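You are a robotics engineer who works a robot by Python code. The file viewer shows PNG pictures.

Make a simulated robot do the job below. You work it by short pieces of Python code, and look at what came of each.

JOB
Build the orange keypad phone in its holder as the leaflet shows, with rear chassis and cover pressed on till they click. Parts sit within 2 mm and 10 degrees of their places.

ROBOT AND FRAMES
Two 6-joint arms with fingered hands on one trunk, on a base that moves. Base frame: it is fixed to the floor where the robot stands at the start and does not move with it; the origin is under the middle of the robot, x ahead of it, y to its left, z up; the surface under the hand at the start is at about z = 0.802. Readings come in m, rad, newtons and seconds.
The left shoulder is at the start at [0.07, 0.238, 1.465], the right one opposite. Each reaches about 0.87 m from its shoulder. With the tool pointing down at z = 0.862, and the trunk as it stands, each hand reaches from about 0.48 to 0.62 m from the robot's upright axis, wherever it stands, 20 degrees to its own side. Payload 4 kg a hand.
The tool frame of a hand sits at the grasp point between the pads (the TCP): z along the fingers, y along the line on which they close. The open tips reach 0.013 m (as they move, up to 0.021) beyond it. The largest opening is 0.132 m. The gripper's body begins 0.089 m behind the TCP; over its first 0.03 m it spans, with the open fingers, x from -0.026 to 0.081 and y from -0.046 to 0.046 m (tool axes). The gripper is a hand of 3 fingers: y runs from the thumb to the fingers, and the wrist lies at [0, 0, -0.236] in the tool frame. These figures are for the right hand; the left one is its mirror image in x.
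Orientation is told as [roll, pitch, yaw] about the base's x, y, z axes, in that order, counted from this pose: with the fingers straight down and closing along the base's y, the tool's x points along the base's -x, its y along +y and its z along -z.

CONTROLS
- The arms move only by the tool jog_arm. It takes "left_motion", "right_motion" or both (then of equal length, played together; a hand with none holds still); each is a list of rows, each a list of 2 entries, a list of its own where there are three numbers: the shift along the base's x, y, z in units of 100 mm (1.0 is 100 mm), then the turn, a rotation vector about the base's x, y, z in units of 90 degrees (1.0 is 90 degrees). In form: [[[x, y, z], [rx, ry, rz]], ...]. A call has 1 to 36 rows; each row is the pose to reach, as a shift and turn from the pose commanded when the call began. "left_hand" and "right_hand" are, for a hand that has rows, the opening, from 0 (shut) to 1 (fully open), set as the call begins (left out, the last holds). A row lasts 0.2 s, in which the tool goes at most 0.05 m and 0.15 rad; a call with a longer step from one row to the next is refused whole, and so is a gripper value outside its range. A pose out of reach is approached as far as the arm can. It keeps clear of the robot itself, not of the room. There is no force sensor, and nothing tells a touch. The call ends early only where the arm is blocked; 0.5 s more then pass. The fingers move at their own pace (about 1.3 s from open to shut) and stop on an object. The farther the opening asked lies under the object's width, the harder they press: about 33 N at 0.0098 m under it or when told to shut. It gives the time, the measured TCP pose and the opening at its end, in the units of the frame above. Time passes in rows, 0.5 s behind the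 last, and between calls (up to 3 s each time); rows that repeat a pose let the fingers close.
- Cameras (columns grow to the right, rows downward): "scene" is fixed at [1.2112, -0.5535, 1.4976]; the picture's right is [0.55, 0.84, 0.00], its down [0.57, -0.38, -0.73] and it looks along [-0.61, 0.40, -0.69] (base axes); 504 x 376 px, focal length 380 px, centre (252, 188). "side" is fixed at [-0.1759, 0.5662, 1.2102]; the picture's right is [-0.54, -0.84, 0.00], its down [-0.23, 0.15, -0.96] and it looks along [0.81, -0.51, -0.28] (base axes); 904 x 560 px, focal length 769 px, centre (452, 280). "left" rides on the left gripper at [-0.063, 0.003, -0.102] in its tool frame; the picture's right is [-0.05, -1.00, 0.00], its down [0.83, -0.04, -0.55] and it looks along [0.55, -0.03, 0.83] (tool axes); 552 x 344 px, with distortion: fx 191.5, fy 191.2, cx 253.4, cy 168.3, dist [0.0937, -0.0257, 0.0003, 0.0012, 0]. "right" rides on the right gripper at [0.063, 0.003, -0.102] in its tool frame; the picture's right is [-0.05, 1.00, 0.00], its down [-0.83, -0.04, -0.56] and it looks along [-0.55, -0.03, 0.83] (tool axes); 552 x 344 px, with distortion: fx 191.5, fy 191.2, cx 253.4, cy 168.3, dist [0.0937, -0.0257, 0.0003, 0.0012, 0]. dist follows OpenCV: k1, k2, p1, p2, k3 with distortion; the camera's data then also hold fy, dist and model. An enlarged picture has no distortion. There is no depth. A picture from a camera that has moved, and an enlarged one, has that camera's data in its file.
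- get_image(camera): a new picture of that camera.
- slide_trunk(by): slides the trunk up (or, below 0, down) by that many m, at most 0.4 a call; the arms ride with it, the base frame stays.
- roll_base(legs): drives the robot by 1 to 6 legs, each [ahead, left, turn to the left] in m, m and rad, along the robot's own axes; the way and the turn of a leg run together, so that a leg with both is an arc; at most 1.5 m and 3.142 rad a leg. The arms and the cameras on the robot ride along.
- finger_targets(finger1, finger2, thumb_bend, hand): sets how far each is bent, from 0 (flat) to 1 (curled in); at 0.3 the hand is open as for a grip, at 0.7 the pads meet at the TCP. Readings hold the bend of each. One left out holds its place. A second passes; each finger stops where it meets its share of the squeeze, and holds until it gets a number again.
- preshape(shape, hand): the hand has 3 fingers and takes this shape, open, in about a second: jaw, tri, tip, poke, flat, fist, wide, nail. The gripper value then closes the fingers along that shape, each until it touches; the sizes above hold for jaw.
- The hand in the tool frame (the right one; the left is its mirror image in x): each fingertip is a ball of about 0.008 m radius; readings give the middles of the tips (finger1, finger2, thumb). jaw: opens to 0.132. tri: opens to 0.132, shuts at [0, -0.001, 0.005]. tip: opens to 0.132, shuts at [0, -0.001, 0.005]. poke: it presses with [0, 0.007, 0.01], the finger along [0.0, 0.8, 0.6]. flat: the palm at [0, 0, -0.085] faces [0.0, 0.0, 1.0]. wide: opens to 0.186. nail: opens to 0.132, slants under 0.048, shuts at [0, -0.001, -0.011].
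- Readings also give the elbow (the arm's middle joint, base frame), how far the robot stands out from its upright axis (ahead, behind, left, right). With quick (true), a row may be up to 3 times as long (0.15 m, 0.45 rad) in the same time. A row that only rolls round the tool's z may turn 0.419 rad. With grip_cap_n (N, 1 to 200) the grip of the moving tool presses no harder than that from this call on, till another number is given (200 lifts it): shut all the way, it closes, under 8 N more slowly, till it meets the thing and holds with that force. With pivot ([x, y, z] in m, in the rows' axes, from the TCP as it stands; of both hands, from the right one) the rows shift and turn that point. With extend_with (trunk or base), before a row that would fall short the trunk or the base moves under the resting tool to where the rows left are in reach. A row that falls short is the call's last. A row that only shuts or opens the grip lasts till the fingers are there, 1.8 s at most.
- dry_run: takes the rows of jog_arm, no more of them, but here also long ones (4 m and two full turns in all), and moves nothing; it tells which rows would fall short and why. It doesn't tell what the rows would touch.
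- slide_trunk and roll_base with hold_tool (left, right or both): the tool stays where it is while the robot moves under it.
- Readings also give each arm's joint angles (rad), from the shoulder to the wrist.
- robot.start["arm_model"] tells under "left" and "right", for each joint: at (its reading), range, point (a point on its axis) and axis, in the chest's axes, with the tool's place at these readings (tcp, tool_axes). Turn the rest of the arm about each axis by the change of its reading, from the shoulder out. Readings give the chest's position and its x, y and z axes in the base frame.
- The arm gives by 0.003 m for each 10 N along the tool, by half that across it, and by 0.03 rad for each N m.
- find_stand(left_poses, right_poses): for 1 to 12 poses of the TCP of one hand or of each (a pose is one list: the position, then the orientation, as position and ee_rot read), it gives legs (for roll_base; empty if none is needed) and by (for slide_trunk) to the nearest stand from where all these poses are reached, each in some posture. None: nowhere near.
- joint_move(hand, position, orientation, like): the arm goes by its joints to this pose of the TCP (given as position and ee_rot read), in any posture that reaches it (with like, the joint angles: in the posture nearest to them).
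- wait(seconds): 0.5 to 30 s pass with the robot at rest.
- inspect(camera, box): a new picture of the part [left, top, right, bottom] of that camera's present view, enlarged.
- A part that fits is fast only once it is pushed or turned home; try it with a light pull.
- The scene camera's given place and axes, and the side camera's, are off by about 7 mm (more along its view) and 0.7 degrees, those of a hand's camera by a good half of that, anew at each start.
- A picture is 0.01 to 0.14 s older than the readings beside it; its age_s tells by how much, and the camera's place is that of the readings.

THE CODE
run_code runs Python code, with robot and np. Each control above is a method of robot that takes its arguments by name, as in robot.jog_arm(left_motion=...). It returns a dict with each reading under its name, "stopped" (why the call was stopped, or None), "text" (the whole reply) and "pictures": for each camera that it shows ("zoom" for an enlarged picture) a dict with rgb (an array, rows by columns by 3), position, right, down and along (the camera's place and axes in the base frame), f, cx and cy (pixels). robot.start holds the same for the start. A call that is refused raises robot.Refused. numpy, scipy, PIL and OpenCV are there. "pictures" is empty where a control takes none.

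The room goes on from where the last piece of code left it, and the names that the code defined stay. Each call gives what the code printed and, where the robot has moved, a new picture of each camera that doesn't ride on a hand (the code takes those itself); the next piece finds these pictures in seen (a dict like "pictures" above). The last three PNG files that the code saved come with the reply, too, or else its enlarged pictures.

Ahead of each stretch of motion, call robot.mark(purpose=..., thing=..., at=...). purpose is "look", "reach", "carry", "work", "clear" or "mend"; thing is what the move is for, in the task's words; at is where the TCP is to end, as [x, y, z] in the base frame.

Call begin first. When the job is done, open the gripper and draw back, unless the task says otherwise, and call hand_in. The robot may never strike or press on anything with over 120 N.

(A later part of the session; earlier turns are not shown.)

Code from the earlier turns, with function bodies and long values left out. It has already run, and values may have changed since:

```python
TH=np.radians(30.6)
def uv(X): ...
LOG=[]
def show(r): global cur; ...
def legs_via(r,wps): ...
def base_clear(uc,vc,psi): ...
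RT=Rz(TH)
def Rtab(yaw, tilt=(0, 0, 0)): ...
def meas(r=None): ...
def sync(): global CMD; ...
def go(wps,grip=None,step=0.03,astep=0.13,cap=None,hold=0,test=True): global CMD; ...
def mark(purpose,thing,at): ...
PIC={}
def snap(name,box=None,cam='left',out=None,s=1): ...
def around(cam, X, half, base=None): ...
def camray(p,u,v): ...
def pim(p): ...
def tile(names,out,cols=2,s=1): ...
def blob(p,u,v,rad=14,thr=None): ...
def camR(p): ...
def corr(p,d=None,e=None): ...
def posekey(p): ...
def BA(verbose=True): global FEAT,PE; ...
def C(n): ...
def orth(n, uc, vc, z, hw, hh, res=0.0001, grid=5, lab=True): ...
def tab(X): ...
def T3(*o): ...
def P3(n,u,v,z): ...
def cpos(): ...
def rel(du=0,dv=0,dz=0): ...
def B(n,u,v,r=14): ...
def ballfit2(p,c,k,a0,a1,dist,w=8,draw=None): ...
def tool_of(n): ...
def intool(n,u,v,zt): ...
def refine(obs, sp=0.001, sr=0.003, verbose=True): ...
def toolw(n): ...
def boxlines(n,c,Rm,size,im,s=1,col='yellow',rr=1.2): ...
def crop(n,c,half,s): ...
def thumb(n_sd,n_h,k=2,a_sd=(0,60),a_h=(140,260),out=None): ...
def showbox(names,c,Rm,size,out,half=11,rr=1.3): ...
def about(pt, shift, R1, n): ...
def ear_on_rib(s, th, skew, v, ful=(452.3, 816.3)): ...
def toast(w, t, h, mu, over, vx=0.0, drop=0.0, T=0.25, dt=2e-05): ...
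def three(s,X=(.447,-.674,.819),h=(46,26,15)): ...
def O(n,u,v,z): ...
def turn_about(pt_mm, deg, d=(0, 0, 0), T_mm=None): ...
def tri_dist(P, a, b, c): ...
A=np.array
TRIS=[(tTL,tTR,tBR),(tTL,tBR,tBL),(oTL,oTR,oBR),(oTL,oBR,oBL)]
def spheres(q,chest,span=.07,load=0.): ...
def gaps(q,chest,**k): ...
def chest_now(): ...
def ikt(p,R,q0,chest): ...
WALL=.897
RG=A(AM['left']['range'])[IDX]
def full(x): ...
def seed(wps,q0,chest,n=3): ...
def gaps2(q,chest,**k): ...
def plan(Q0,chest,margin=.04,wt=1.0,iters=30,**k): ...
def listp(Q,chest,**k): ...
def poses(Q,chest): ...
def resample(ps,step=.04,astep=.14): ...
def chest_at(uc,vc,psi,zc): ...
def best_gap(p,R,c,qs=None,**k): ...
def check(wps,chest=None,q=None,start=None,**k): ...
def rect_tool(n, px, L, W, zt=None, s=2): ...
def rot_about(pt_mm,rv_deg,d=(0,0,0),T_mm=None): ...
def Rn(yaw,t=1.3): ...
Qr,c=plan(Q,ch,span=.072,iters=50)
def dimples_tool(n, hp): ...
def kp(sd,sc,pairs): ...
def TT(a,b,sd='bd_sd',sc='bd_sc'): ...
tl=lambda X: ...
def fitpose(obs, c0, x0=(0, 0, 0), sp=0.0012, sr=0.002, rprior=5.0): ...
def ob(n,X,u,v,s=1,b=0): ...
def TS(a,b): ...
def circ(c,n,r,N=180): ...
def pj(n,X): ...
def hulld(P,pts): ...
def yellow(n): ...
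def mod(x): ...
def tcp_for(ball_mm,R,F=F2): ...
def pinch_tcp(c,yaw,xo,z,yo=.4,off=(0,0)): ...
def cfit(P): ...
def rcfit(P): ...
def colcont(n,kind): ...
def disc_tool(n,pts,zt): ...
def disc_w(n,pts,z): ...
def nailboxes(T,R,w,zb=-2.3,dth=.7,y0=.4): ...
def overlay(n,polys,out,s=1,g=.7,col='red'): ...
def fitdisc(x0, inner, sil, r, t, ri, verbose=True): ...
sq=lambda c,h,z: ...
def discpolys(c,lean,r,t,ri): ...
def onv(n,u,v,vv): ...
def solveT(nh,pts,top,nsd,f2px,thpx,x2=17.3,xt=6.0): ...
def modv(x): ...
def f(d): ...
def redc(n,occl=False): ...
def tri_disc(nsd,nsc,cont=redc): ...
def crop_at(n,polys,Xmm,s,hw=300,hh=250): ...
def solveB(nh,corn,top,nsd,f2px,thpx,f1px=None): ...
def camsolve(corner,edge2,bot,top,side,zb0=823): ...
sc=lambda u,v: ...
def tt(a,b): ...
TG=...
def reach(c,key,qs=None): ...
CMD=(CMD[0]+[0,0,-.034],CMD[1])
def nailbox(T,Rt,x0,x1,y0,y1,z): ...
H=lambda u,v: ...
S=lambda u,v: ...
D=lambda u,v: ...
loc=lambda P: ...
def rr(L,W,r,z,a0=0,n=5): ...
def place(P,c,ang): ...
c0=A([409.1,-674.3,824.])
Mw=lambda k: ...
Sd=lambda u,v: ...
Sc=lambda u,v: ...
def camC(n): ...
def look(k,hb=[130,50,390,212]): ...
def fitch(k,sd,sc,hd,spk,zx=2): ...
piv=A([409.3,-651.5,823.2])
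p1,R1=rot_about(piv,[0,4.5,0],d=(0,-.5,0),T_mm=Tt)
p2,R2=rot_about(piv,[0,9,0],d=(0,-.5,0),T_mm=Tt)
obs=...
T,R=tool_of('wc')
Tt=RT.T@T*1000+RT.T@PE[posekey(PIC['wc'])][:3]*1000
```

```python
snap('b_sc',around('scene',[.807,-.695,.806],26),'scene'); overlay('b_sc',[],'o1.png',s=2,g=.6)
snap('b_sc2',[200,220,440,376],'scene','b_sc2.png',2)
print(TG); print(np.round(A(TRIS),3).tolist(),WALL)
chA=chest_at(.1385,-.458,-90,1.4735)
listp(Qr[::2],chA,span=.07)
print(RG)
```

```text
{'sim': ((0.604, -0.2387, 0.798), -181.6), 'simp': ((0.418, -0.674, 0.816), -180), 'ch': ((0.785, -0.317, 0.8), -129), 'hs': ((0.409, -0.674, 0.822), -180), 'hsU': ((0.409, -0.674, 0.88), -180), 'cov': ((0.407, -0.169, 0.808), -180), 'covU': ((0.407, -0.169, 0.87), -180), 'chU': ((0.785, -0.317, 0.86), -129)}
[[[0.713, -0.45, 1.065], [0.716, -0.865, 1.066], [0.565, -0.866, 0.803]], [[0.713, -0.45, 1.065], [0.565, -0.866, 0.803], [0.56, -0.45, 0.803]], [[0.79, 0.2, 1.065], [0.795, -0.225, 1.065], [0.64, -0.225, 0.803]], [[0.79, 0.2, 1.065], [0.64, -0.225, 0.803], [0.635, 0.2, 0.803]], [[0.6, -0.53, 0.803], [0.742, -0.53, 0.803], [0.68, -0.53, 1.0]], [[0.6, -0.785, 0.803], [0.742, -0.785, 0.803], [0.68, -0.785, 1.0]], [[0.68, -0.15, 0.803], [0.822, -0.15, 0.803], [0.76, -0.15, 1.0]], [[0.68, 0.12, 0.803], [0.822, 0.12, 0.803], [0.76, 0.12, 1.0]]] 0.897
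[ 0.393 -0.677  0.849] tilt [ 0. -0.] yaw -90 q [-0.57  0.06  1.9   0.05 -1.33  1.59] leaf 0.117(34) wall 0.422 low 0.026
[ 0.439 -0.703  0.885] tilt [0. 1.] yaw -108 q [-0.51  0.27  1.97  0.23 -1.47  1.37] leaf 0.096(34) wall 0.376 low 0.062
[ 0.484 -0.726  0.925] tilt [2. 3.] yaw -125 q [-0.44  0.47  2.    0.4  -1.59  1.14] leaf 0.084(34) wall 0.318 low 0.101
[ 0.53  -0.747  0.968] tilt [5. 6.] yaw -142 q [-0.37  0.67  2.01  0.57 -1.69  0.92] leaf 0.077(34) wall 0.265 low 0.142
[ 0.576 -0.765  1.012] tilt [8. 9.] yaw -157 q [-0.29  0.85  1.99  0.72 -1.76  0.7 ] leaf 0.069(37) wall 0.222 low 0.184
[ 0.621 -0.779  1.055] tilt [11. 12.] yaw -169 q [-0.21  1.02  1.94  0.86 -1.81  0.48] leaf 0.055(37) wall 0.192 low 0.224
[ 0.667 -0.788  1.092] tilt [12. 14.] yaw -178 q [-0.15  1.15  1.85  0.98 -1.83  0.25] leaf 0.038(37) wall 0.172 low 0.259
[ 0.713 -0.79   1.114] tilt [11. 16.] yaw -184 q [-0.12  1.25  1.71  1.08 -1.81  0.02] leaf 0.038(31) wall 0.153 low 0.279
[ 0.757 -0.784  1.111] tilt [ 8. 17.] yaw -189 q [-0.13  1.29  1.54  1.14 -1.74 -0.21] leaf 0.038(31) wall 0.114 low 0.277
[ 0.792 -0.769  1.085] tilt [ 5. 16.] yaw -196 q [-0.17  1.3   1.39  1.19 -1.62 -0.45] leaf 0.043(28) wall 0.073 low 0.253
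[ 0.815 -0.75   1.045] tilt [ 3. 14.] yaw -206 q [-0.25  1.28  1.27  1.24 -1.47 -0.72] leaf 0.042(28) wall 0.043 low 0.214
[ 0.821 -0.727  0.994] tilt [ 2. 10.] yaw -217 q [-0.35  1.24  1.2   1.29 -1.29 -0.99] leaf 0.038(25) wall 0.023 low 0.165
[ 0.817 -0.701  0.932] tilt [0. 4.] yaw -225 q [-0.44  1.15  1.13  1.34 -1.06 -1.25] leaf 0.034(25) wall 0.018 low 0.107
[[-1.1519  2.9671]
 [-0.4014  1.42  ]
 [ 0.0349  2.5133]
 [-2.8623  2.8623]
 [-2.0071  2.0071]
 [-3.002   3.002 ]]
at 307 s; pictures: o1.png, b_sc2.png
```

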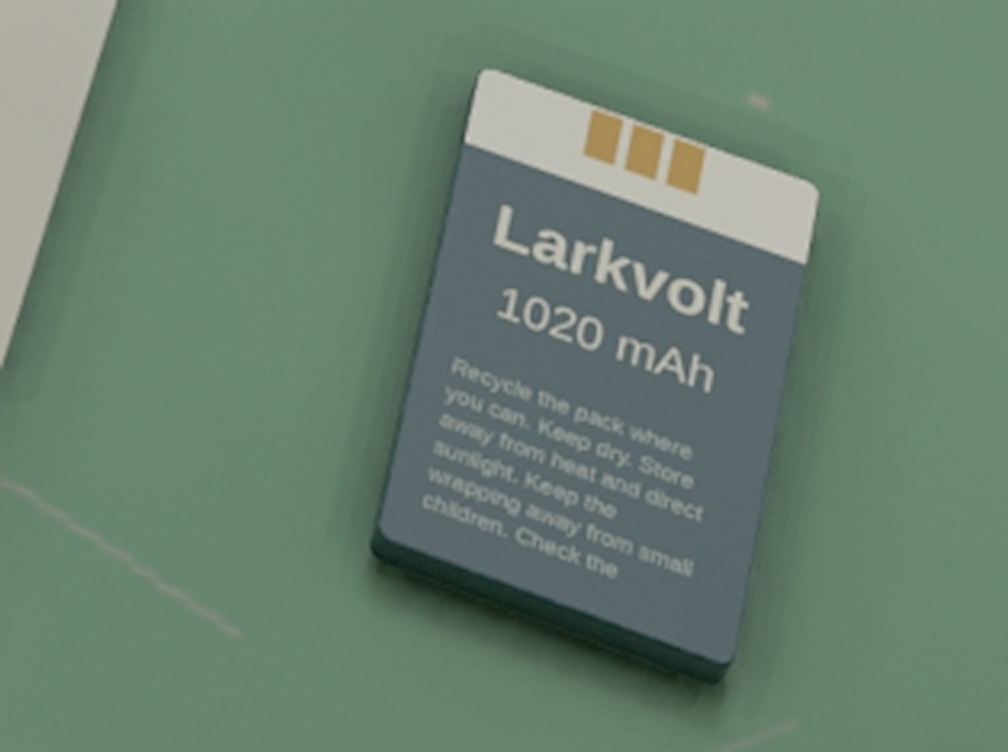

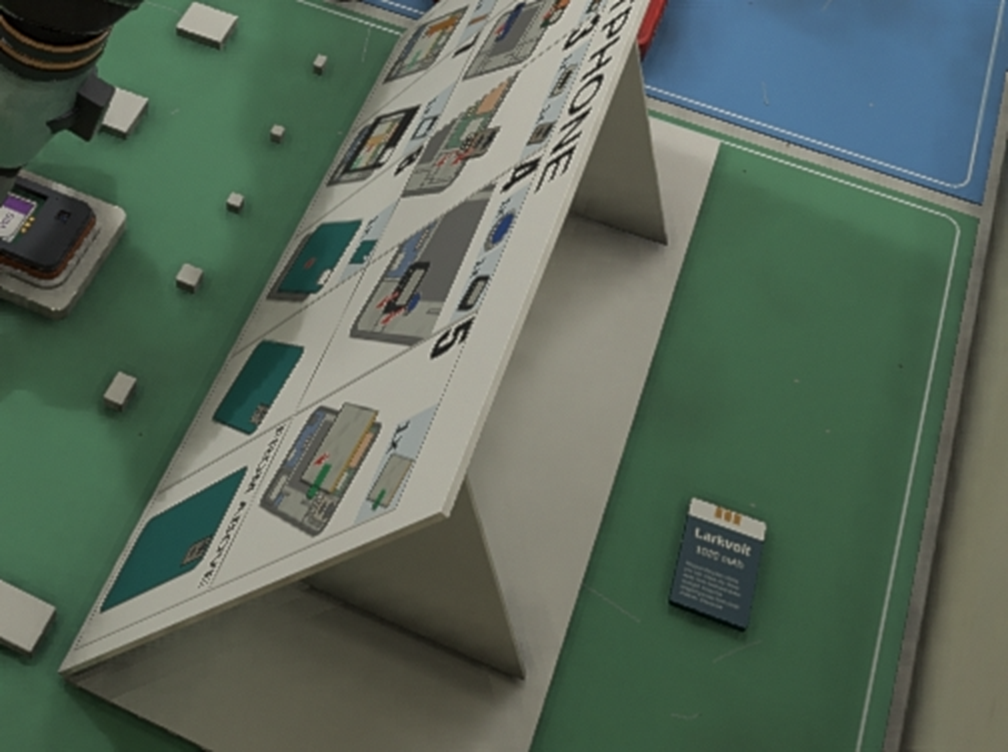

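```python
for z in (.807,.808):
    Bt=A([P3('b_sc',u/2,v/2,z) for u,v in [(480,65),(822,183),(732,667),(376,538)]]); print(Bt.round(1).tolist(),np.linalg.norm(Bt[1]-Bt[0]),np.linalg.norm(Bt[2]-Bt[1]),np.linalg.norm(Bt[3]-Bt[2]),Bt.mean(0))
ax=Bt[0]+Bt[1]-Bt[2]-Bt[3]; print('axis',np.degrees(np.arctan2(ax[1],ax[0])))
for z in (.801,.802,.803,.804): print(z,P3('b_sc',550/2,626/2,z),P3('b_sc',554/2,602.5/2,.8075))
bc=Bt.mean(0)
# stands: gap of the arm to the leaflet at the battery, and reach at the housing
for st in [(.1385,-.458,-90),(.13,-.44,-90),(.125,-.42,-88),(.14,-.48,-90),(.11,-.40,-86)]:
    out=[]
    for zc in (1.36,1.38,1.40,1.42):
        ch=chest_at(*st,zc); q,e=ikt(A([.8074,-.6952,.803]),Rn(-88,.7),A([-.4,1.1,0,1.1,1.3,-1,1.]),ch); g=gaps2(q,ch,span=.07)[0]; n=len(g)//3
        out.append((zc,round(e,4),round(g[:n].min(),3),int(g[:n].argmin()),round(g[n:2*n].min(),3)))
    print(st,np.round(base_clear(*st),3),out,np.round(q,2))
```

```text
[[789.1, -669.0, 807.0], [822.8, -666.9, 807.0], [825.5, -719.7, 807.0], [792.0, -721.9, 807.0]] 33.79781797690497 52.868989020029574 33.612731218989 [ 807.3225 -694.3975  807.    ]
[[789.0, -669.7, 808.0], [822.7, -667.5, 808.0], [825.4, -720.2, 808.0], [791.9, -722.5, 808.0]] 33.7578983350564 52.78858304595798 33.552861278883526 [ 807.2525 -694.9775  808.    ]
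axis 93.03273847819595
0.801 [ 809.47 -720.03  801.  ] [ 808.8  -721.08  807.5 ]
0.802 [ 809.39 -720.56  802.  ] [ 808.8  -721.08  807.5 ]
0.803 [ 809.32 -721.1   803.  ] [ 808.8  -721.08  807.5 ]
0.804 [ 809.25 -721.64  804.  ] [ 808.8  -721.08  807.5 ]
(0.1385, -0.458, -90) [0.031 0.06 ] [(1.36, np.float64(0.0), np.float64(0.021), 14, np.float64(0.008)), (1.38, np.float64(0.0), np.float64(0.015), 14, np.float64(0.008)), (1.4, np.float64(0.0), np.float64(0.011), 14, np.float64(0.008)), (1.42, np.float64(0.0), np.float64(0.007), 14, np.float64(0.008))] [-0.26  0.92  0.    0.91  1.17 -0.97  0.99]
(0.13, -0.44, -90) [0.029 0.068] [(1.36, np.float64(0.0), np.float64(0.012), 13, np.float64(0.008)), (1.38, np.float64(0.0), np.float64(0.007), 13, np.float64(0.008)), (1.4, np.float64(0.0), np.float64(0.003), 13, np.float64(0.008)), (1.42, np.float64(0.0), np.float64(0.0), 13, np.float64(0.008))] [-0.13  0.89  0.    0.8   1.12 -1.01  0.93]
(0.125, -0.42, -88) [0.037 0.075] [(1.36, np.float64(0.0), np.float64(-0.003), 12, np.float64(0.008)), (1.38, np.float64(0.0), np.float64(-0.006), 13, np.float64(0.008)), (1.4, np.float64(0.0), np.float64(-0.008), 13, np.float64(0.008)), (1.42, np.float64(0.0), np.float64(-0.008), 13, np.float64(0.008))] [ 0.07  0.82  0.    0.67  0.98 -1.06  0.86]
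(0.14, -0.48, -90) [0.035 0.058] [(1.36, np.float64(0.0), np.float64(0.027), 15, np.float64(0.008)), (1.38, np.float64(0.0), np.float64(0.021), 14, np.float64(0.008)), (1.4, np.float64(0.0), np.float64(0.015), 14, np.float64(0.008)), (1.42, np.float64(0.0), np.float64(0.011), 14, np.float64(0.008))] [-0.36  0.95  0.    0.97  1.24 -0.92  1.01]
(0.11, -0.4, -86) [0.045 0.092] [(1.36, np.float64(0.0), np.float64(-0.02), 12, np.float64(0.008)), (1.38, np.float64(0.0), np.float64(-0.019), 13, np.float64(0.008)), (1.4, np.float64(0.0), np.float64(-0.017), 13, np.float64(0.008)), (1.42, np.float64(0.0007), np.float64(-0.011), 14, np.float64(0.008))] [ 0.5   0.75  0.    0.19  0.78 -0.98  0.62]
at 307 s; pictures: none, as the robot has not moved
```

```python
Rb=Rn(-87,.7)
for st in [(.1385,-.458,-90),(.14,-.48,-90),(.14,-.50,-90),(.14,-.52,-90),(.135,-.54,-90),(.13,-.50,-86)]:
    ch=chest_at(*st,1.365); q,e=ikt(A([.8074,-.6943,.801]),Rb,A([-.4,1.1,0,1.1,1.3,-1,1.]),ch); g=gaps2(q,ch,span=.063)[0]; n=len(g)//3
    ch2=chest_at(*st,1.4735); q2,e2=ikt(A([.412,-.674,.82]),Rn(-180,.7),A([-.5,.1,0,1.8,.1,-1.3,0.]),ch2)
    print(st,np.round(base_clear(*st),3),'bat gap %.3f wall %.3f'%(g[:n].min(),g[n:2*n].min()),np.round(q,2),'hs',round(e2,4),np.round(q2,2))
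print([ (l['time'],np.round(uv([*l['robot x, y, heading'][:2],0])[:2],4).tolist(),round(np.degrees(l['robot x, y, heading'][2]-TH),1),l['stopped']) for i,l in enumerate(LOG) if i==0 or np.abs(A(l['robot x, y, heading'])-A(LOG[i-1]['robot x, y, heading'])).max()>.004])
```

```text
(0.1385, -0.458, -90) [0.031 0.06 ] bat gap 0.018 wall 0.015 [-0.51  1.12  0.    1.16  1.36 -0.93  1.17] hs 0.0 [-0.55  0.12  0.    1.79  0.11 -1.23  0.03]
(0.14, -0.48, -90) [0.035 0.058] bat gap 0.024 wall 0.015 [-0.64  1.18  0.    1.21  1.45 -0.84  1.18] hs 0.0 [-0.62  0.12  0.    1.82  0.1  -1.19  0.03]
(0.14, -0.5, -90) [0.038 0.058] bat gap 0.027 wall 0.015 [-0.76  1.23  0.    1.24  1.54 -0.75  1.17] hs 0.0 [-0.67  0.12  0.    1.84  0.1  -1.16  0.04]
(0.14, -0.52, -90) [0.043 0.058] bat gap 0.030 wall 0.015 [-0.88  1.28  0.    1.27  1.65 -0.66  1.15] hs 0.0 [-0.73  0.13  0.    1.86  0.1  -1.12  0.04]
(0.135, -0.54, -90) [0.048 0.063] bat gap 0.031 wall 0.015 [-0.98  1.32  0.    1.27  1.77 -0.58  1.08] hs 0.0 [-0.78  0.15  0.    1.88  0.12 -1.08  0.05]
(0.13, -0.5, -86) [0.06  0.072] bat gap 0.015 wall 0.015 [-0.5   1.12  0.    1.19  1.34 -0.94  1.13] hs 0.0 [-0.62  0.11  0.    1.82  0.1  -1.19 -0.04]
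[(4.0, [0.0232, -0.0596], np.float64(-38.7), "stopped in leg 1: the robot was blocked (the scanner: something stands in the base's way); the commanded pose is now the measured one"), (6.3, [0.0156, -0.0699], np.float64(-39.2), "stopped in leg 1: the robot was blocked (the scanner: something stands in the base's way); the commanded pose is now the measured one"), (11.3, [0.1387, -0.4578], np.float64(-90.0), None), (249.6, [0.0761, -0.2223], np.float64(-75.1), None)]
at 307 s; pictures: none, as the robot has not moved
```

```python
st=(.14,-.485,-90)
res={}
for zc in (1.442,1.475):
    ch=chest_at(*st,zc); zh=zc-.575
    wps=[(A([.47,-.85,.99]),Rn(-180,.7)),(A([.60,-.82,1.07]),Rtab(-180,(-8,0,0))),(A([.71,-.80,1.115]),Rtab(-180,(-15,-8,0))),(A([.80,-.77,1.08]),Rtab(-160,(-15,-5,0))),(A([.82,-.73,.99]),Rtab(-120,(-8,0,0))),(A([.8073,-.6943,zh]),Rb)]
    Q0=seed(wps,A([-.3,.4,0,1.8,.4,-1.5,0.]),ch,3)
    Q,cost=plan(Q0,ch,margin=.04,span=.063); res[zc]=Q; print('chest',zc,'cost',cost); listp(Q,ch,span=.063)
```

```text
chest 1.442 cost 0.025285652776007184
[ 0.47 -0.85  0.99] tilt [ 0. -1.] yaw -180 q [-0.13  0.48  2.06  0.49 -1.86  0.23] leaf 0.150(4) wall 0.315 low 0.167
[ 0.514 -0.858  1.012] tilt [3. 1.] yaw -181 q [-0.09  0.63  2.03  0.6  -1.88  0.23] leaf 0.129(4) wall 0.275 low 0.188
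[ 0.558 -0.865  1.034] tilt [6. 2.] yaw -181 q [-0.05  0.77  1.99  0.7  -1.89  0.24] leaf 0.109(37) wall 0.240 low 0.209
[ 0.6   -0.869  1.056] tilt [9. 4.] yaw -180 q [-0.02  0.89  1.93  0.79 -1.88  0.25] leaf 0.084(37) wall 0.213 low 0.230
[ 0.641 -0.872  1.076] tilt [10.  5.] yaw -177 q [ 0.01  1.01  1.86  0.88 -1.86  0.26] leaf 0.060(37) wall 0.191 low 0.249
[ 0.68  -0.871  1.092] tilt [11.  7.] yaw -173 q [ 0.02  1.11  1.77  0.96 -1.83  0.27] leaf 0.040(37) wall 0.174 low 0.264
[ 0.716 -0.867  1.1  ] tilt [10.  8.] yaw -167 q [ 0.01  1.19  1.68  1.03 -1.78  0.29] leaf 0.035(43) wall 0.152 low 0.272
[ 0.748 -0.858  1.097] tilt [9. 9.] yaw -161 q [-0.02  1.25  1.58  1.09 -1.71  0.32] leaf 0.037(43) wall 0.112 low 0.269
[ 0.775 -0.846  1.083] tilt [8. 9.] yaw -154 q [-0.07  1.28  1.48  1.14 -1.63  0.36] leaf 0.044(43) wall 0.078 low 0.255
[ 0.795 -0.831  1.061] tilt [ 6. 10.] yaw -146 q [-0.13  1.3   1.39  1.2  -1.55  0.42] leaf 0.045(40) wall 0.049 low 0.234
[ 0.808 -0.813  1.034] tilt [4. 9.] yaw -138 q [-0.2   1.3   1.32  1.25 -1.45  0.49] leaf 0.036(40) wall 0.029 low 0.207
[ 0.812 -0.793  1.001] tilt [2. 8.] yaw -129 q [-0.28  1.28  1.27  1.3  -1.35  0.6 ] leaf 0.034(40) wall 0.018 low 0.175
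[ 0.808 -0.772  0.966] tilt [0. 7.] yaw -120 q [-0.36  1.26  1.24  1.35 -1.25  0.72] leaf 0.033(25) wall 0.016 low 0.140
[ 0.804 -0.748  0.931] tilt [-1.  6.] yaw -110 q [-0.45  1.22  1.23  1.38 -1.13  0.86] leaf 0.046(23) wall 0.017 low 0.106
[ 0.804 -0.722  0.898] tilt [-1.  3.] yaw -99 q [-0.53  1.18  1.21  1.4  -1.    1.01] leaf 0.046(22) wall 0.017 low 0.074
[ 0.807 -0.694  0.867] tilt [1. 0.] yaw -87 q [-0.6   1.13  1.18  1.41 -0.85  1.15] leaf 0.044(19) wall 0.015 low 0.044
chest 1.475 cost 0.023013614555487054
[ 0.47 -0.85  0.99] tilt [ 0. -1.] yaw -180 q [-0.16  0.42  1.99  0.43 -1.78  0.17] leaf 0.159(37) wall 0.331 low 0.167
[ 0.512 -0.857  1.011] tilt [ 3. -0.] yaw -181 q [-0.13  0.57  1.98  0.53 -1.8   0.19] leaf 0.134(37) wall 0.290 low 0.188
[ 0.554 -0.863  1.033] tilt [6. 1.] yaw -181 q [-0.1   0.71  1.95  0.62 -1.8   0.21] leaf 0.111(37) wall 0.253 low 0.208
[ 0.595 -0.867  1.054] tilt [8. 2.] yaw -180 q [-0.08  0.84  1.92  0.72 -1.79  0.22] leaf 0.088(37) wall 0.223 low 0.229
[ 0.634 -0.869  1.074] tilt [10.  3.] yaw -178 q [-0.07  0.96  1.87  0.8  -1.76  0.24] leaf 0.065(37) wall 0.199 low 0.248
[ 0.672 -0.868  1.09 ] tilt [12.  4.] yaw -175 q [-0.07  1.07  1.8   0.88 -1.73  0.27] leaf 0.043(37) wall 0.181 low 0.263
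[ 0.707 -0.865  1.1  ] tilt [13.  5.] yaw -170 q [-0.08  1.16  1.73  0.95 -1.68  0.3 ] leaf 0.037(43) wall 0.163 low 0.273
[ 0.739 -0.857  1.101] tilt [13.  7.] yaw -165 q [-0.11  1.23  1.64  1.01 -1.62  0.33] leaf 0.036(31) wall 0.128 low 0.273
[ 0.766 -0.846  1.091] tilt [12.  7.] yaw -159 q [-0.15  1.27  1.56  1.07 -1.55  0.37] leaf 0.042(43) wall 0.094 low 0.264
[ 0.788 -0.831  1.073] tilt [10.  8.] yaw -152 q [-0.21  1.29  1.47  1.13 -1.46  0.42] leaf 0.046(42) wall 0.064 low 0.246
[ 0.805 -0.813  1.05 ] tilt [8. 8.] yaw -144 q [-0.27  1.3   1.39  1.18 -1.37  0.49] leaf 0.040(40) wall 0.040 low 0.224
[ 0.813 -0.793  1.022] tilt [6. 7.] yaw -135 q [-0.34  1.29  1.33  1.24 -1.27  0.58] leaf 0.034(40) wall 0.024 low 0.197
[ 0.812 -0.772  0.991] tilt [4. 6.] yaw -124 q [-0.41  1.26  1.29  1.29 -1.18  0.71] leaf 0.032(25) wall 0.017 low 0.167
[ 0.807 -0.748  0.959] tilt [2. 5.] yaw -113 q [-0.48  1.23  1.25  1.34 -1.08  0.85] leaf 0.037(25) wall 0.016 low 0.135
[ 0.805 -0.722  0.929] tilt [1. 3.] yaw -100 q [-0.54  1.18  1.22  1.38 -0.97  1.  ] leaf 0.044(23) wall 0.016 low 0.105
[ 0.807 -0.694  0.9  ] tilt [1. 0.] yaw -87 q [-0.6   1.13  1.18  1.41 -0.85  1.15] leaf 0.046(22) wall 0.015 low 0.077
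at 307 s; pictures: none, as the robot has not moved
```

```python
tgt=A([.49,-.497,.99])
mark('clear','rear chassis',tgt)
wps=[(rel(1,0,16),None),(A([.425,-.645,.875]),Rtab(-177,(0,9,0))),(tgt,Rn(-165,.7))]
check(wps,span=.07)
go(wps,step=.04)
legs,tr=legs_via(cur,[(.093,-.37,-86),(.14,-.485,-90)]); print(np.round(legs,3), min(base_clear(*t)[0] for t in tr))
mark('reach','battery',[.47,-.85,.99])
r=robot.roll_base(legs=legs); show(r); sync(); print(r['stopped'])
```

```text
leaf 0.128 (array([ 0.409, -0.672,  0.837]), np.int64(24)) wall 0.358 (array([ 0.49 , -0.497,  0.99 ]), np.int64(19)) end q [-0.11  0.45  0.    2.05  0.47 -1.88  0.21]
t 308.7 stopped None | base uv [ 0.0762 -0.2225] psi -75.12 chest [ 0.0817 -0.2199  1.4412]
 L uv [ 0.4908 -0.4969  0.9909] rpy [   0.9167   -0.2292 -165.0732] w 0.0433 q [-0.113, 0.452, 0.0, 2.058, 0.475, -1.88, 0.218]
 tips [[-0.0124, 0.0302, -0.011], [0.0113, 0.0301, -0.0113], [0.0004, -0.0314, -0.0121]] [0.6, 0.6, 0.42] nail
 cmd-meas mm [-0.7867 -0.0674 -0.9   ] rows 8
[[ 0.149 -0.008 -0.19 ]
 [ 0.117  0.043 -0.07 ]] 0.02570705860493703
t 311.5 stopped None | base uv [ 0.1433 -0.4802] psi -89.79 chest [ 0.1442 -0.4858  1.4424]
 L uv [ 0.4696 -0.8567  0.9903] rpy [   0.573    -0.2292 -179.9128] w 0.0433 q [-0.113, 0.454, 0.0, 2.059, 0.476, -1.881, 0.218]
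 tips [[-0.0124, 0.0302, -0.011], [0.0113, 0.0301, -0.0113], [0.0004, -0.0314, -0.0121]] [0.6, 0.6, 0.42] nail
None
at 312 s; pictures: scene, side
```

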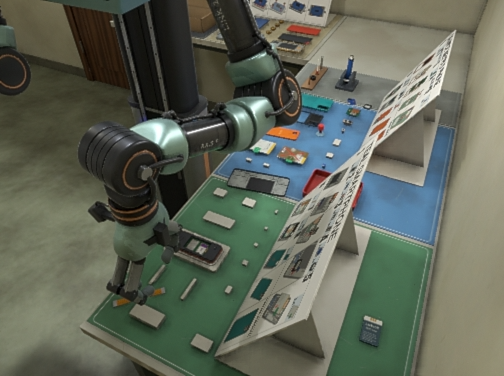

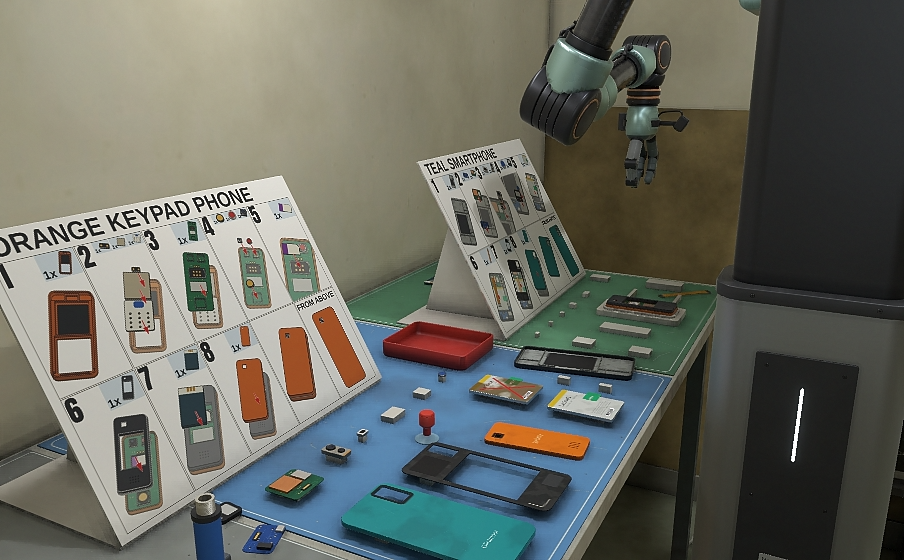

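```python
T,R=meas(); Tt=RT.T@T*1000; Rt=RT.T@R
tips=[Tt+Rt@(A(t)*1000) for t in cur['left_fingertips']]
snap('x_sd',around('side',Tt/1000+[0,0,.015],35),'side'); snap('x_sc',around('scene',Tt/1000+[0,0,.01],36),'scene')
def cross(p,h=8): return [A([p-[h,0,0],p+[h,0,0]]),A([p-[0,h,0],p+[0,h,0]]),A([p-[0,0,h],p+[0,0,h]])]
pol=sum([cross(p) for p in tips],[])
overlay('x_sd',pol,'o1.png',s=1,g=.6); overlay('x_sc',pol,'o2.png',s=2,g=.6)
ch=chest_at(.1433,-.4802,-89.8,1.4424); print(ch[0],chest_now()[0])
Q0=res[1.442].copy(); Q0[0]=A(cur['left_joint angles']); Q0[-1],e=ikt(A([.8068,-.6943,.867]),Rb,Q0[-1],ch)
Qb,cost=plan(Q0,ch,margin=.04,span=.063); listp(Qb,ch,span=.063)
```

```text
[ 0.3695 -0.3394  1.4424] [ 0.3714 -0.3448  1.4424]
[ 0.471 -0.85   0.993] tilt [-0. -1.] yaw -180 q [-0.11  0.45  2.06  0.48 -1.88  0.22] leaf 0.151(4) wall 0.318 low 0.170
[ 0.514 -0.858  1.014] tilt [3. 0.] yaw -181 q [-0.07  0.6   2.03  0.58 -1.9   0.22] leaf 0.129(4) wall 0.278 low 0.190
[ 0.556 -0.864  1.036] tilt [6. 1.] yaw -181 q [-0.03  0.74  1.99  0.68 -1.9   0.23] leaf 0.111(37) wall 0.243 low 0.211
[ 0.597 -0.868  1.057] tilt [8. 3.] yaw -180 q [-0.    0.87  1.94  0.77 -1.89  0.24] leaf 0.087(37) wall 0.214 low 0.231
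[ 0.637 -0.87   1.076] tilt [10.  4.] yaw -177 q [ 0.02  0.99  1.87  0.86 -1.87  0.25] leaf 0.063(37) wall 0.192 low 0.249
[ 0.675 -0.869  1.092] tilt [10.  6.] yaw -173 q [ 0.03  1.09  1.79  0.94 -1.83  0.27] leaf 0.042(37) wall 0.175 low 0.264
[ 0.711 -0.865  1.1  ] tilt [10.  7.] yaw -168 q [ 0.02  1.17  1.7   1.01 -1.78  0.29] leaf 0.037(43) wall 0.155 low 0.273
[ 0.743 -0.857  1.099] tilt [9. 8.] yaw -162 q [-0.01  1.24  1.61  1.08 -1.72  0.32] leaf 0.037(31) wall 0.119 low 0.272
[ 0.77  -0.845  1.088] tilt [8. 9.] yaw -156 q [-0.05  1.28  1.51  1.13 -1.65  0.36] leaf 0.043(43) wall 0.085 low 0.260
[ 0.791 -0.83   1.068] tilt [6. 9.] yaw -148 q [-0.11  1.3   1.42  1.19 -1.57  0.41] leaf 0.046(42) wall 0.056 low 0.241
[ 0.805 -0.813  1.041] tilt [4. 9.] yaw -140 q [-0.18  1.3   1.35  1.24 -1.48  0.48] leaf 0.038(40) wall 0.033 low 0.215
[ 0.811 -0.793  1.009] tilt [2. 8.] yaw -131 q [-0.26  1.29  1.29  1.29 -1.38  0.58] leaf 0.033(40) wall 0.020 low 0.183
[ 0.808 -0.772  0.974] tilt [0. 7.] yaw -121 q [-0.34  1.26  1.26  1.33 -1.28  0.71] leaf 0.032(25) wall 0.017 low 0.148
[ 0.804 -0.748  0.937] tilt [-1.  6.] yaw -111 q [-0.42  1.22  1.24  1.36 -1.16  0.86] leaf 0.046(25) wall 0.017 low 0.112
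[ 0.803 -0.722  0.901] tilt [-1.  3.] yaw -99 q [-0.5   1.18  1.22  1.37 -1.02  1.01] leaf 0.046(22) wall 0.017 low 0.077
[ 0.807 -0.694  0.867] tilt [1. 0.] yaw -87 q [-0.58  1.12  1.18  1.38 -0.87  1.17] leaf 0.044(19) wall 0.015 low 0.044
at 312 s; pictures: o1.png, o2.png
```

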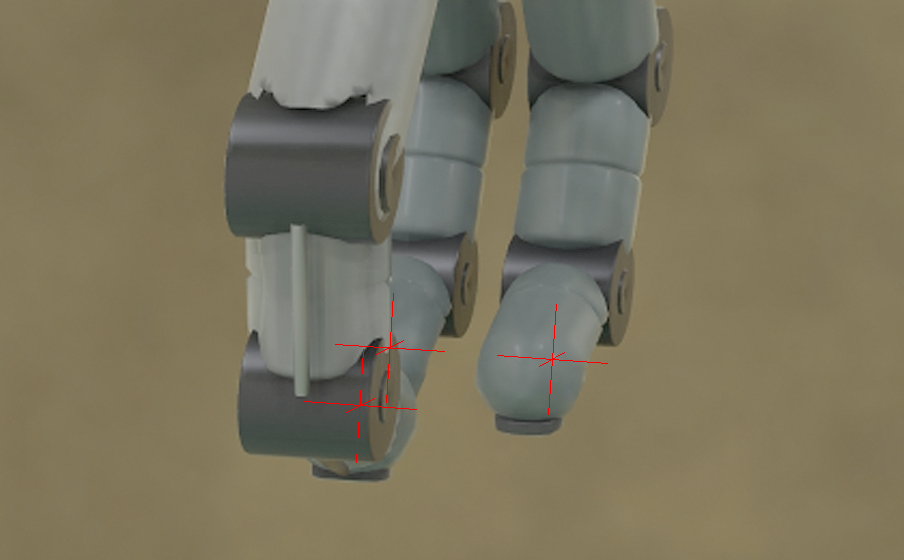

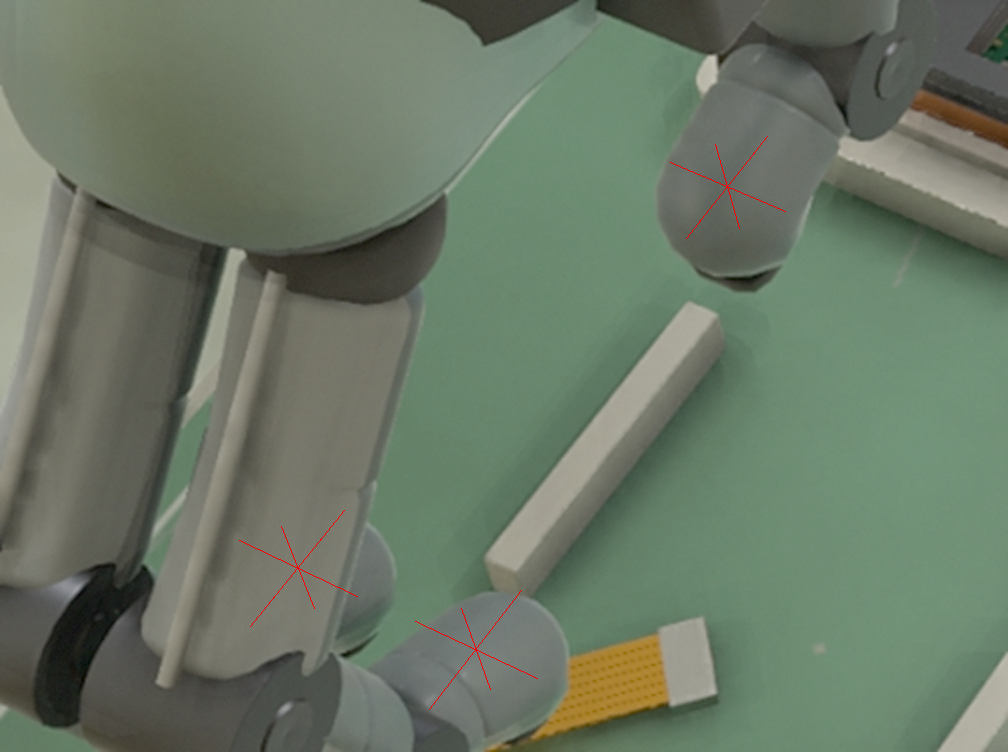

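```python
WALL=.894
Q0=Qb.copy(); Q0[-1],e=ikt(A([.8045,-.6940,.868]),Rb,Q0[-1],ch)
Qb,cost=plan(Q0,ch,margin=.04,span=.063)
ps=poses(Qb,ch); ps[0]=(cpos(),CMD[1]); ps[-1]=(A([.8045,-.6940,.868]),Rb)
wps=resample(ps,step=.036,astep=.13); print(len(wps))
check(wps,chest=ch,span=.063)
mark('reach','battery',[.8045,-.694,.802])
r=go(wps,grip=.26,step=.05,astep=.149,cap=5,hold=1)
if r and not r['stopped']:
    snap('y1',[150,60,370,197],'left','y1.png',2)
```

```text
19
leaf 0.029 (array([ 0.808, -0.781,  0.987]), np.int64(25)) wall 0.015 (array([ 0.804, -0.694,  0.868]), np.int64(28)) end q [-0.59  1.13  0.    1.2   1.38 -0.86  1.19]
t 316.6 stopped None | base uv [ 0.1432 -0.48  ] psi -89.79 chest [ 0.1463 -0.4826  1.4416]
 L uv [ 0.8046 -0.6947  0.8678] rpy [  0.7448  -0.1146 -86.9218] w 0.0346 q [-0.639, 1.157, 0.0, 1.223, 1.415, -0.827, 1.201]
 tips [[-0.0121, 0.0259, -0.0107], [0.0115, 0.0252, -0.01], [0.0008, -0.0257, -0.012]] [0.64, 0.64, 0.48] nail
 cmd-meas mm [-0.1049  0.7229  0.2   ] rows 20
at 317 s; pictures: scene, side, y1.png
```

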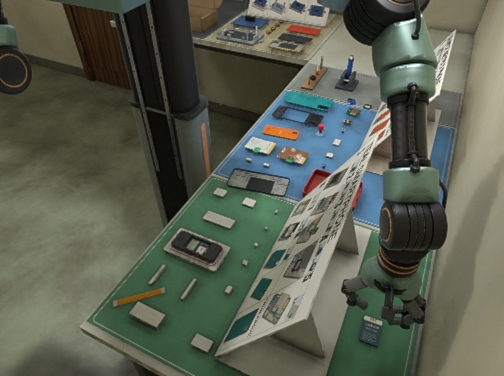

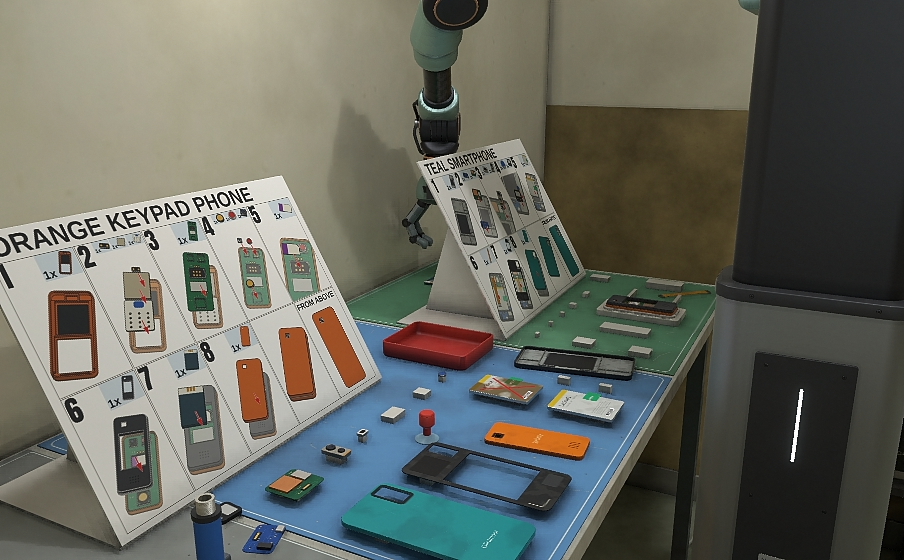

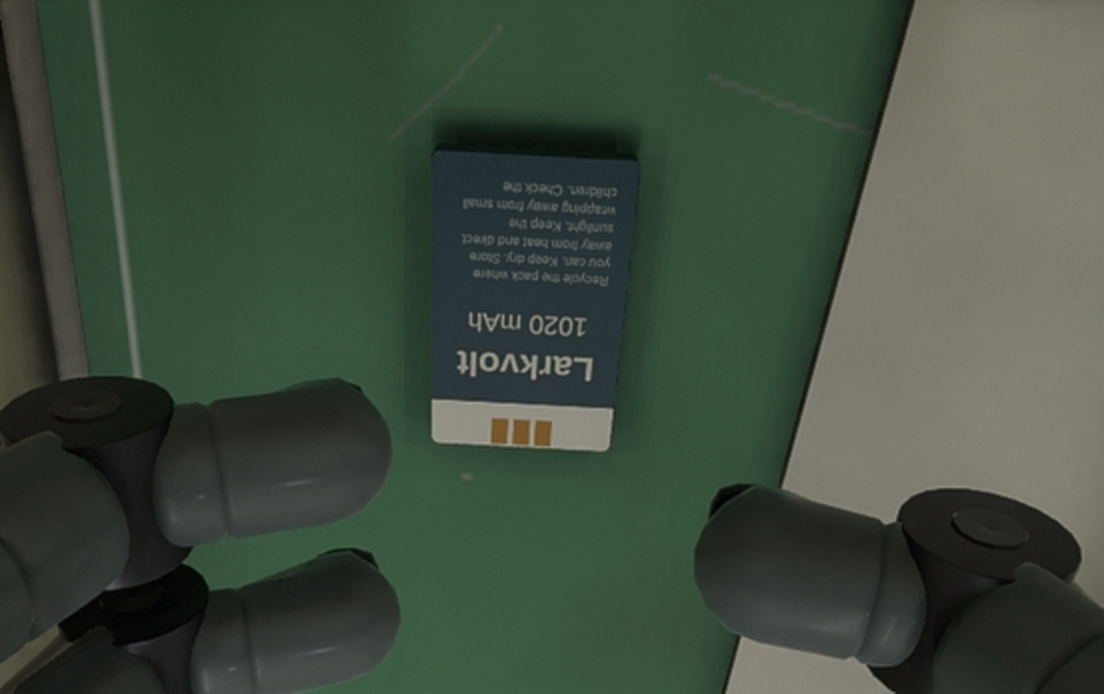

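```python
px=[(431,150),(432,443),(609,452),(640,161)]
P=rect_tool('y1',px,52.7,33.6); print(P.round(2))
T,R=tool_of('y1'); print('tool',RT.T@T*1000,cpos()*1000)
ch=chest_now()
for dz in (.05,.055,.06):
    c2=(ch[0]-[0,0,dz],ch[1]); q,e=ikt(A([.8045,-.694,.8005]),Rb,A(cur['left_joint angles']),c2); g=gaps2(q,c2,span=.063)[0]; n=len(g)//3; print(dz,g[:n].min(),g[:n].argmin())
snap('y1sc',around('scene',[.807,-.695,.83],60),'scene'); overlay('y1sc',[],'o1.png',s=2,g=.6)
```

```text
centre [-2.25  2.31 59.84] size 52.25 33.24 len axis -90.07 wid axis -179.73
[[-28.4   18.93  59.84]
 [ 23.75  18.93  59.84]
 [ 24.   -14.37  59.84]
 [-28.34 -14.25  59.84]]
tool [ 803.5928 -694.7394  868.9494] [ 804.5 -694.   868. ]
0.05 0.016331575836548394 14
0.055 0.01770376899915254 14
0.06 0.01913475168300851 14
at 317 s; pictures: o1.png
```

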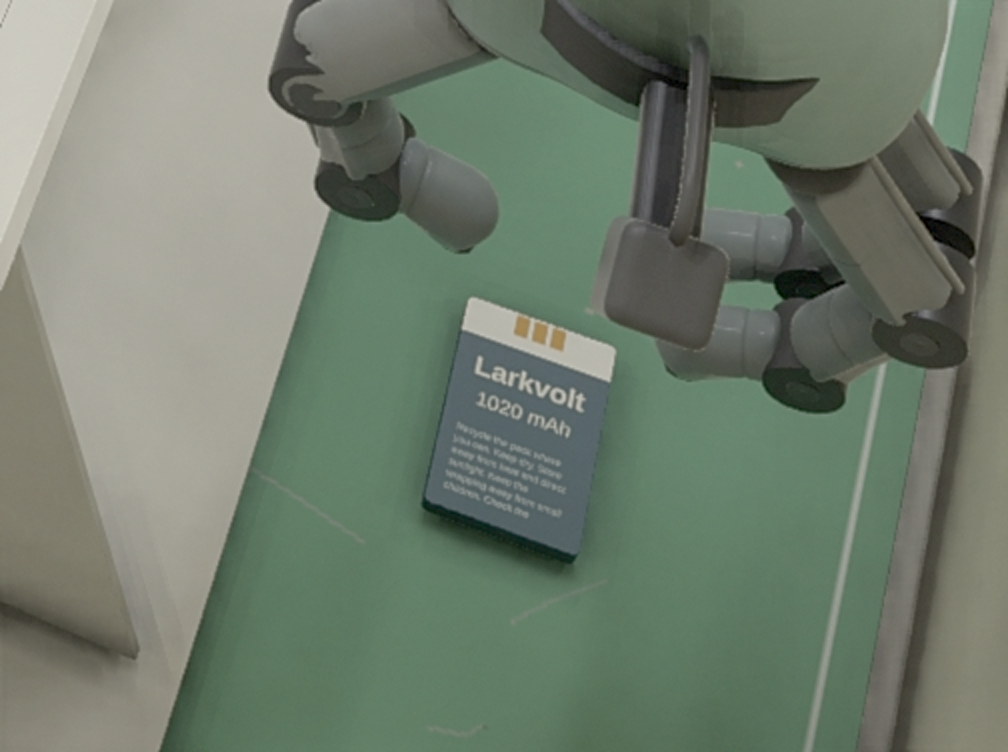

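```python
r=robot.slide_trunk(by=-.056); show(r); CMD=(CMD[0]+[0,0,-.056],CMD[1])
snap('y2',[180,85,340,185],'left','y2.png',2)
snap('y2sc',around('scene',[.807,-.695,.81],40),'scene'); overlay('y2sc',[],'o1.png',s=2,g=.6)
print(1000*(RT.T@(CMD[0]-meas()[0])))
```

```text
t 317.9 stopped None | base uv [ 0.1432 -0.48  ] psi -89.79 chest [ 0.1459 -0.4833  1.3861]
 L uv [ 0.8042 -0.6942  0.8131] rpy [  0.7448  -0.1146 -86.9218] w 0.0346 q [-0.642, 1.159, 0.0, 1.227, 1.415, -0.826, 1.203]
 tips [[-0.0121, 0.0259, -0.0107], [0.0115, 0.0252, -0.01], [0.0008, -0.0257, -0.012]] [0.64, 0.64, 0.48] nail
[ 0.3097  0.2454 -1.1   ]
at 318 s; pictures: scene, side, y2.png, o1.png
```

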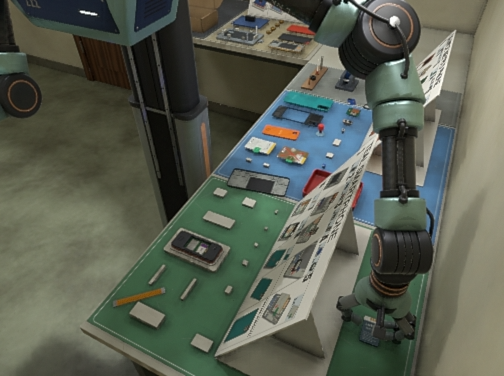

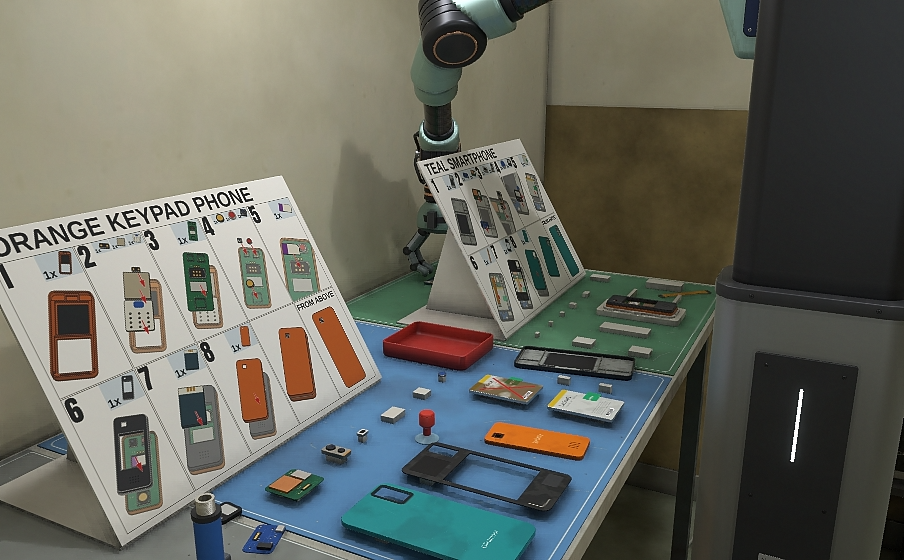

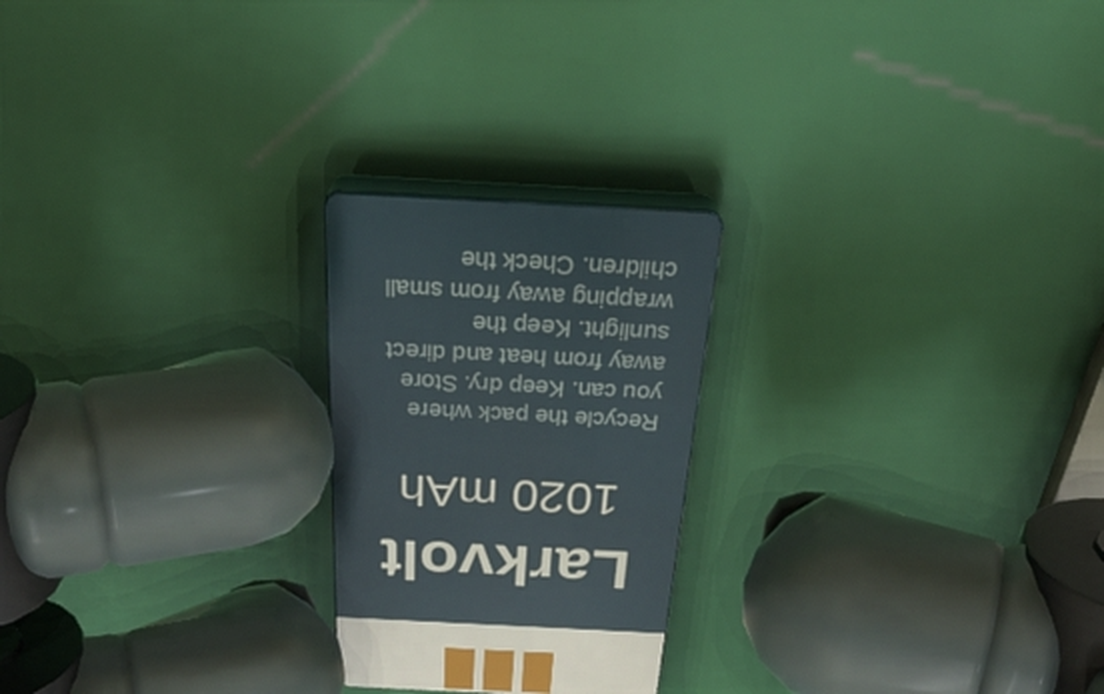

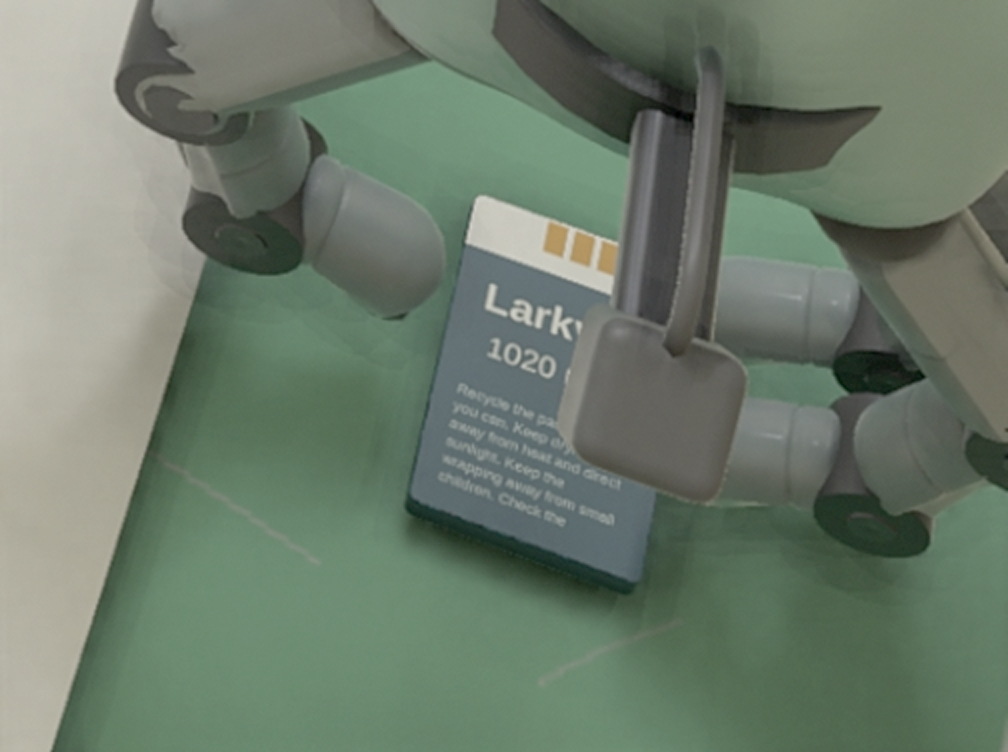

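```python
snap('y3',[185,100,335,194],'left'); overlay('y3',[],'o2.png',s=2,g=.55)
snap('y3b',[215,100,305,135],'left'); overlay('y3b',[],'o3.png',s=2,g=.45)
snap('y3sc',around('scene',[.805,-.718,.805],16),'scene'); overlay('y3sc',[],'o1.png',s=2,g=.45)
```

```text
at 318 s; pictures: o2.png, o3.png, o1.png
```

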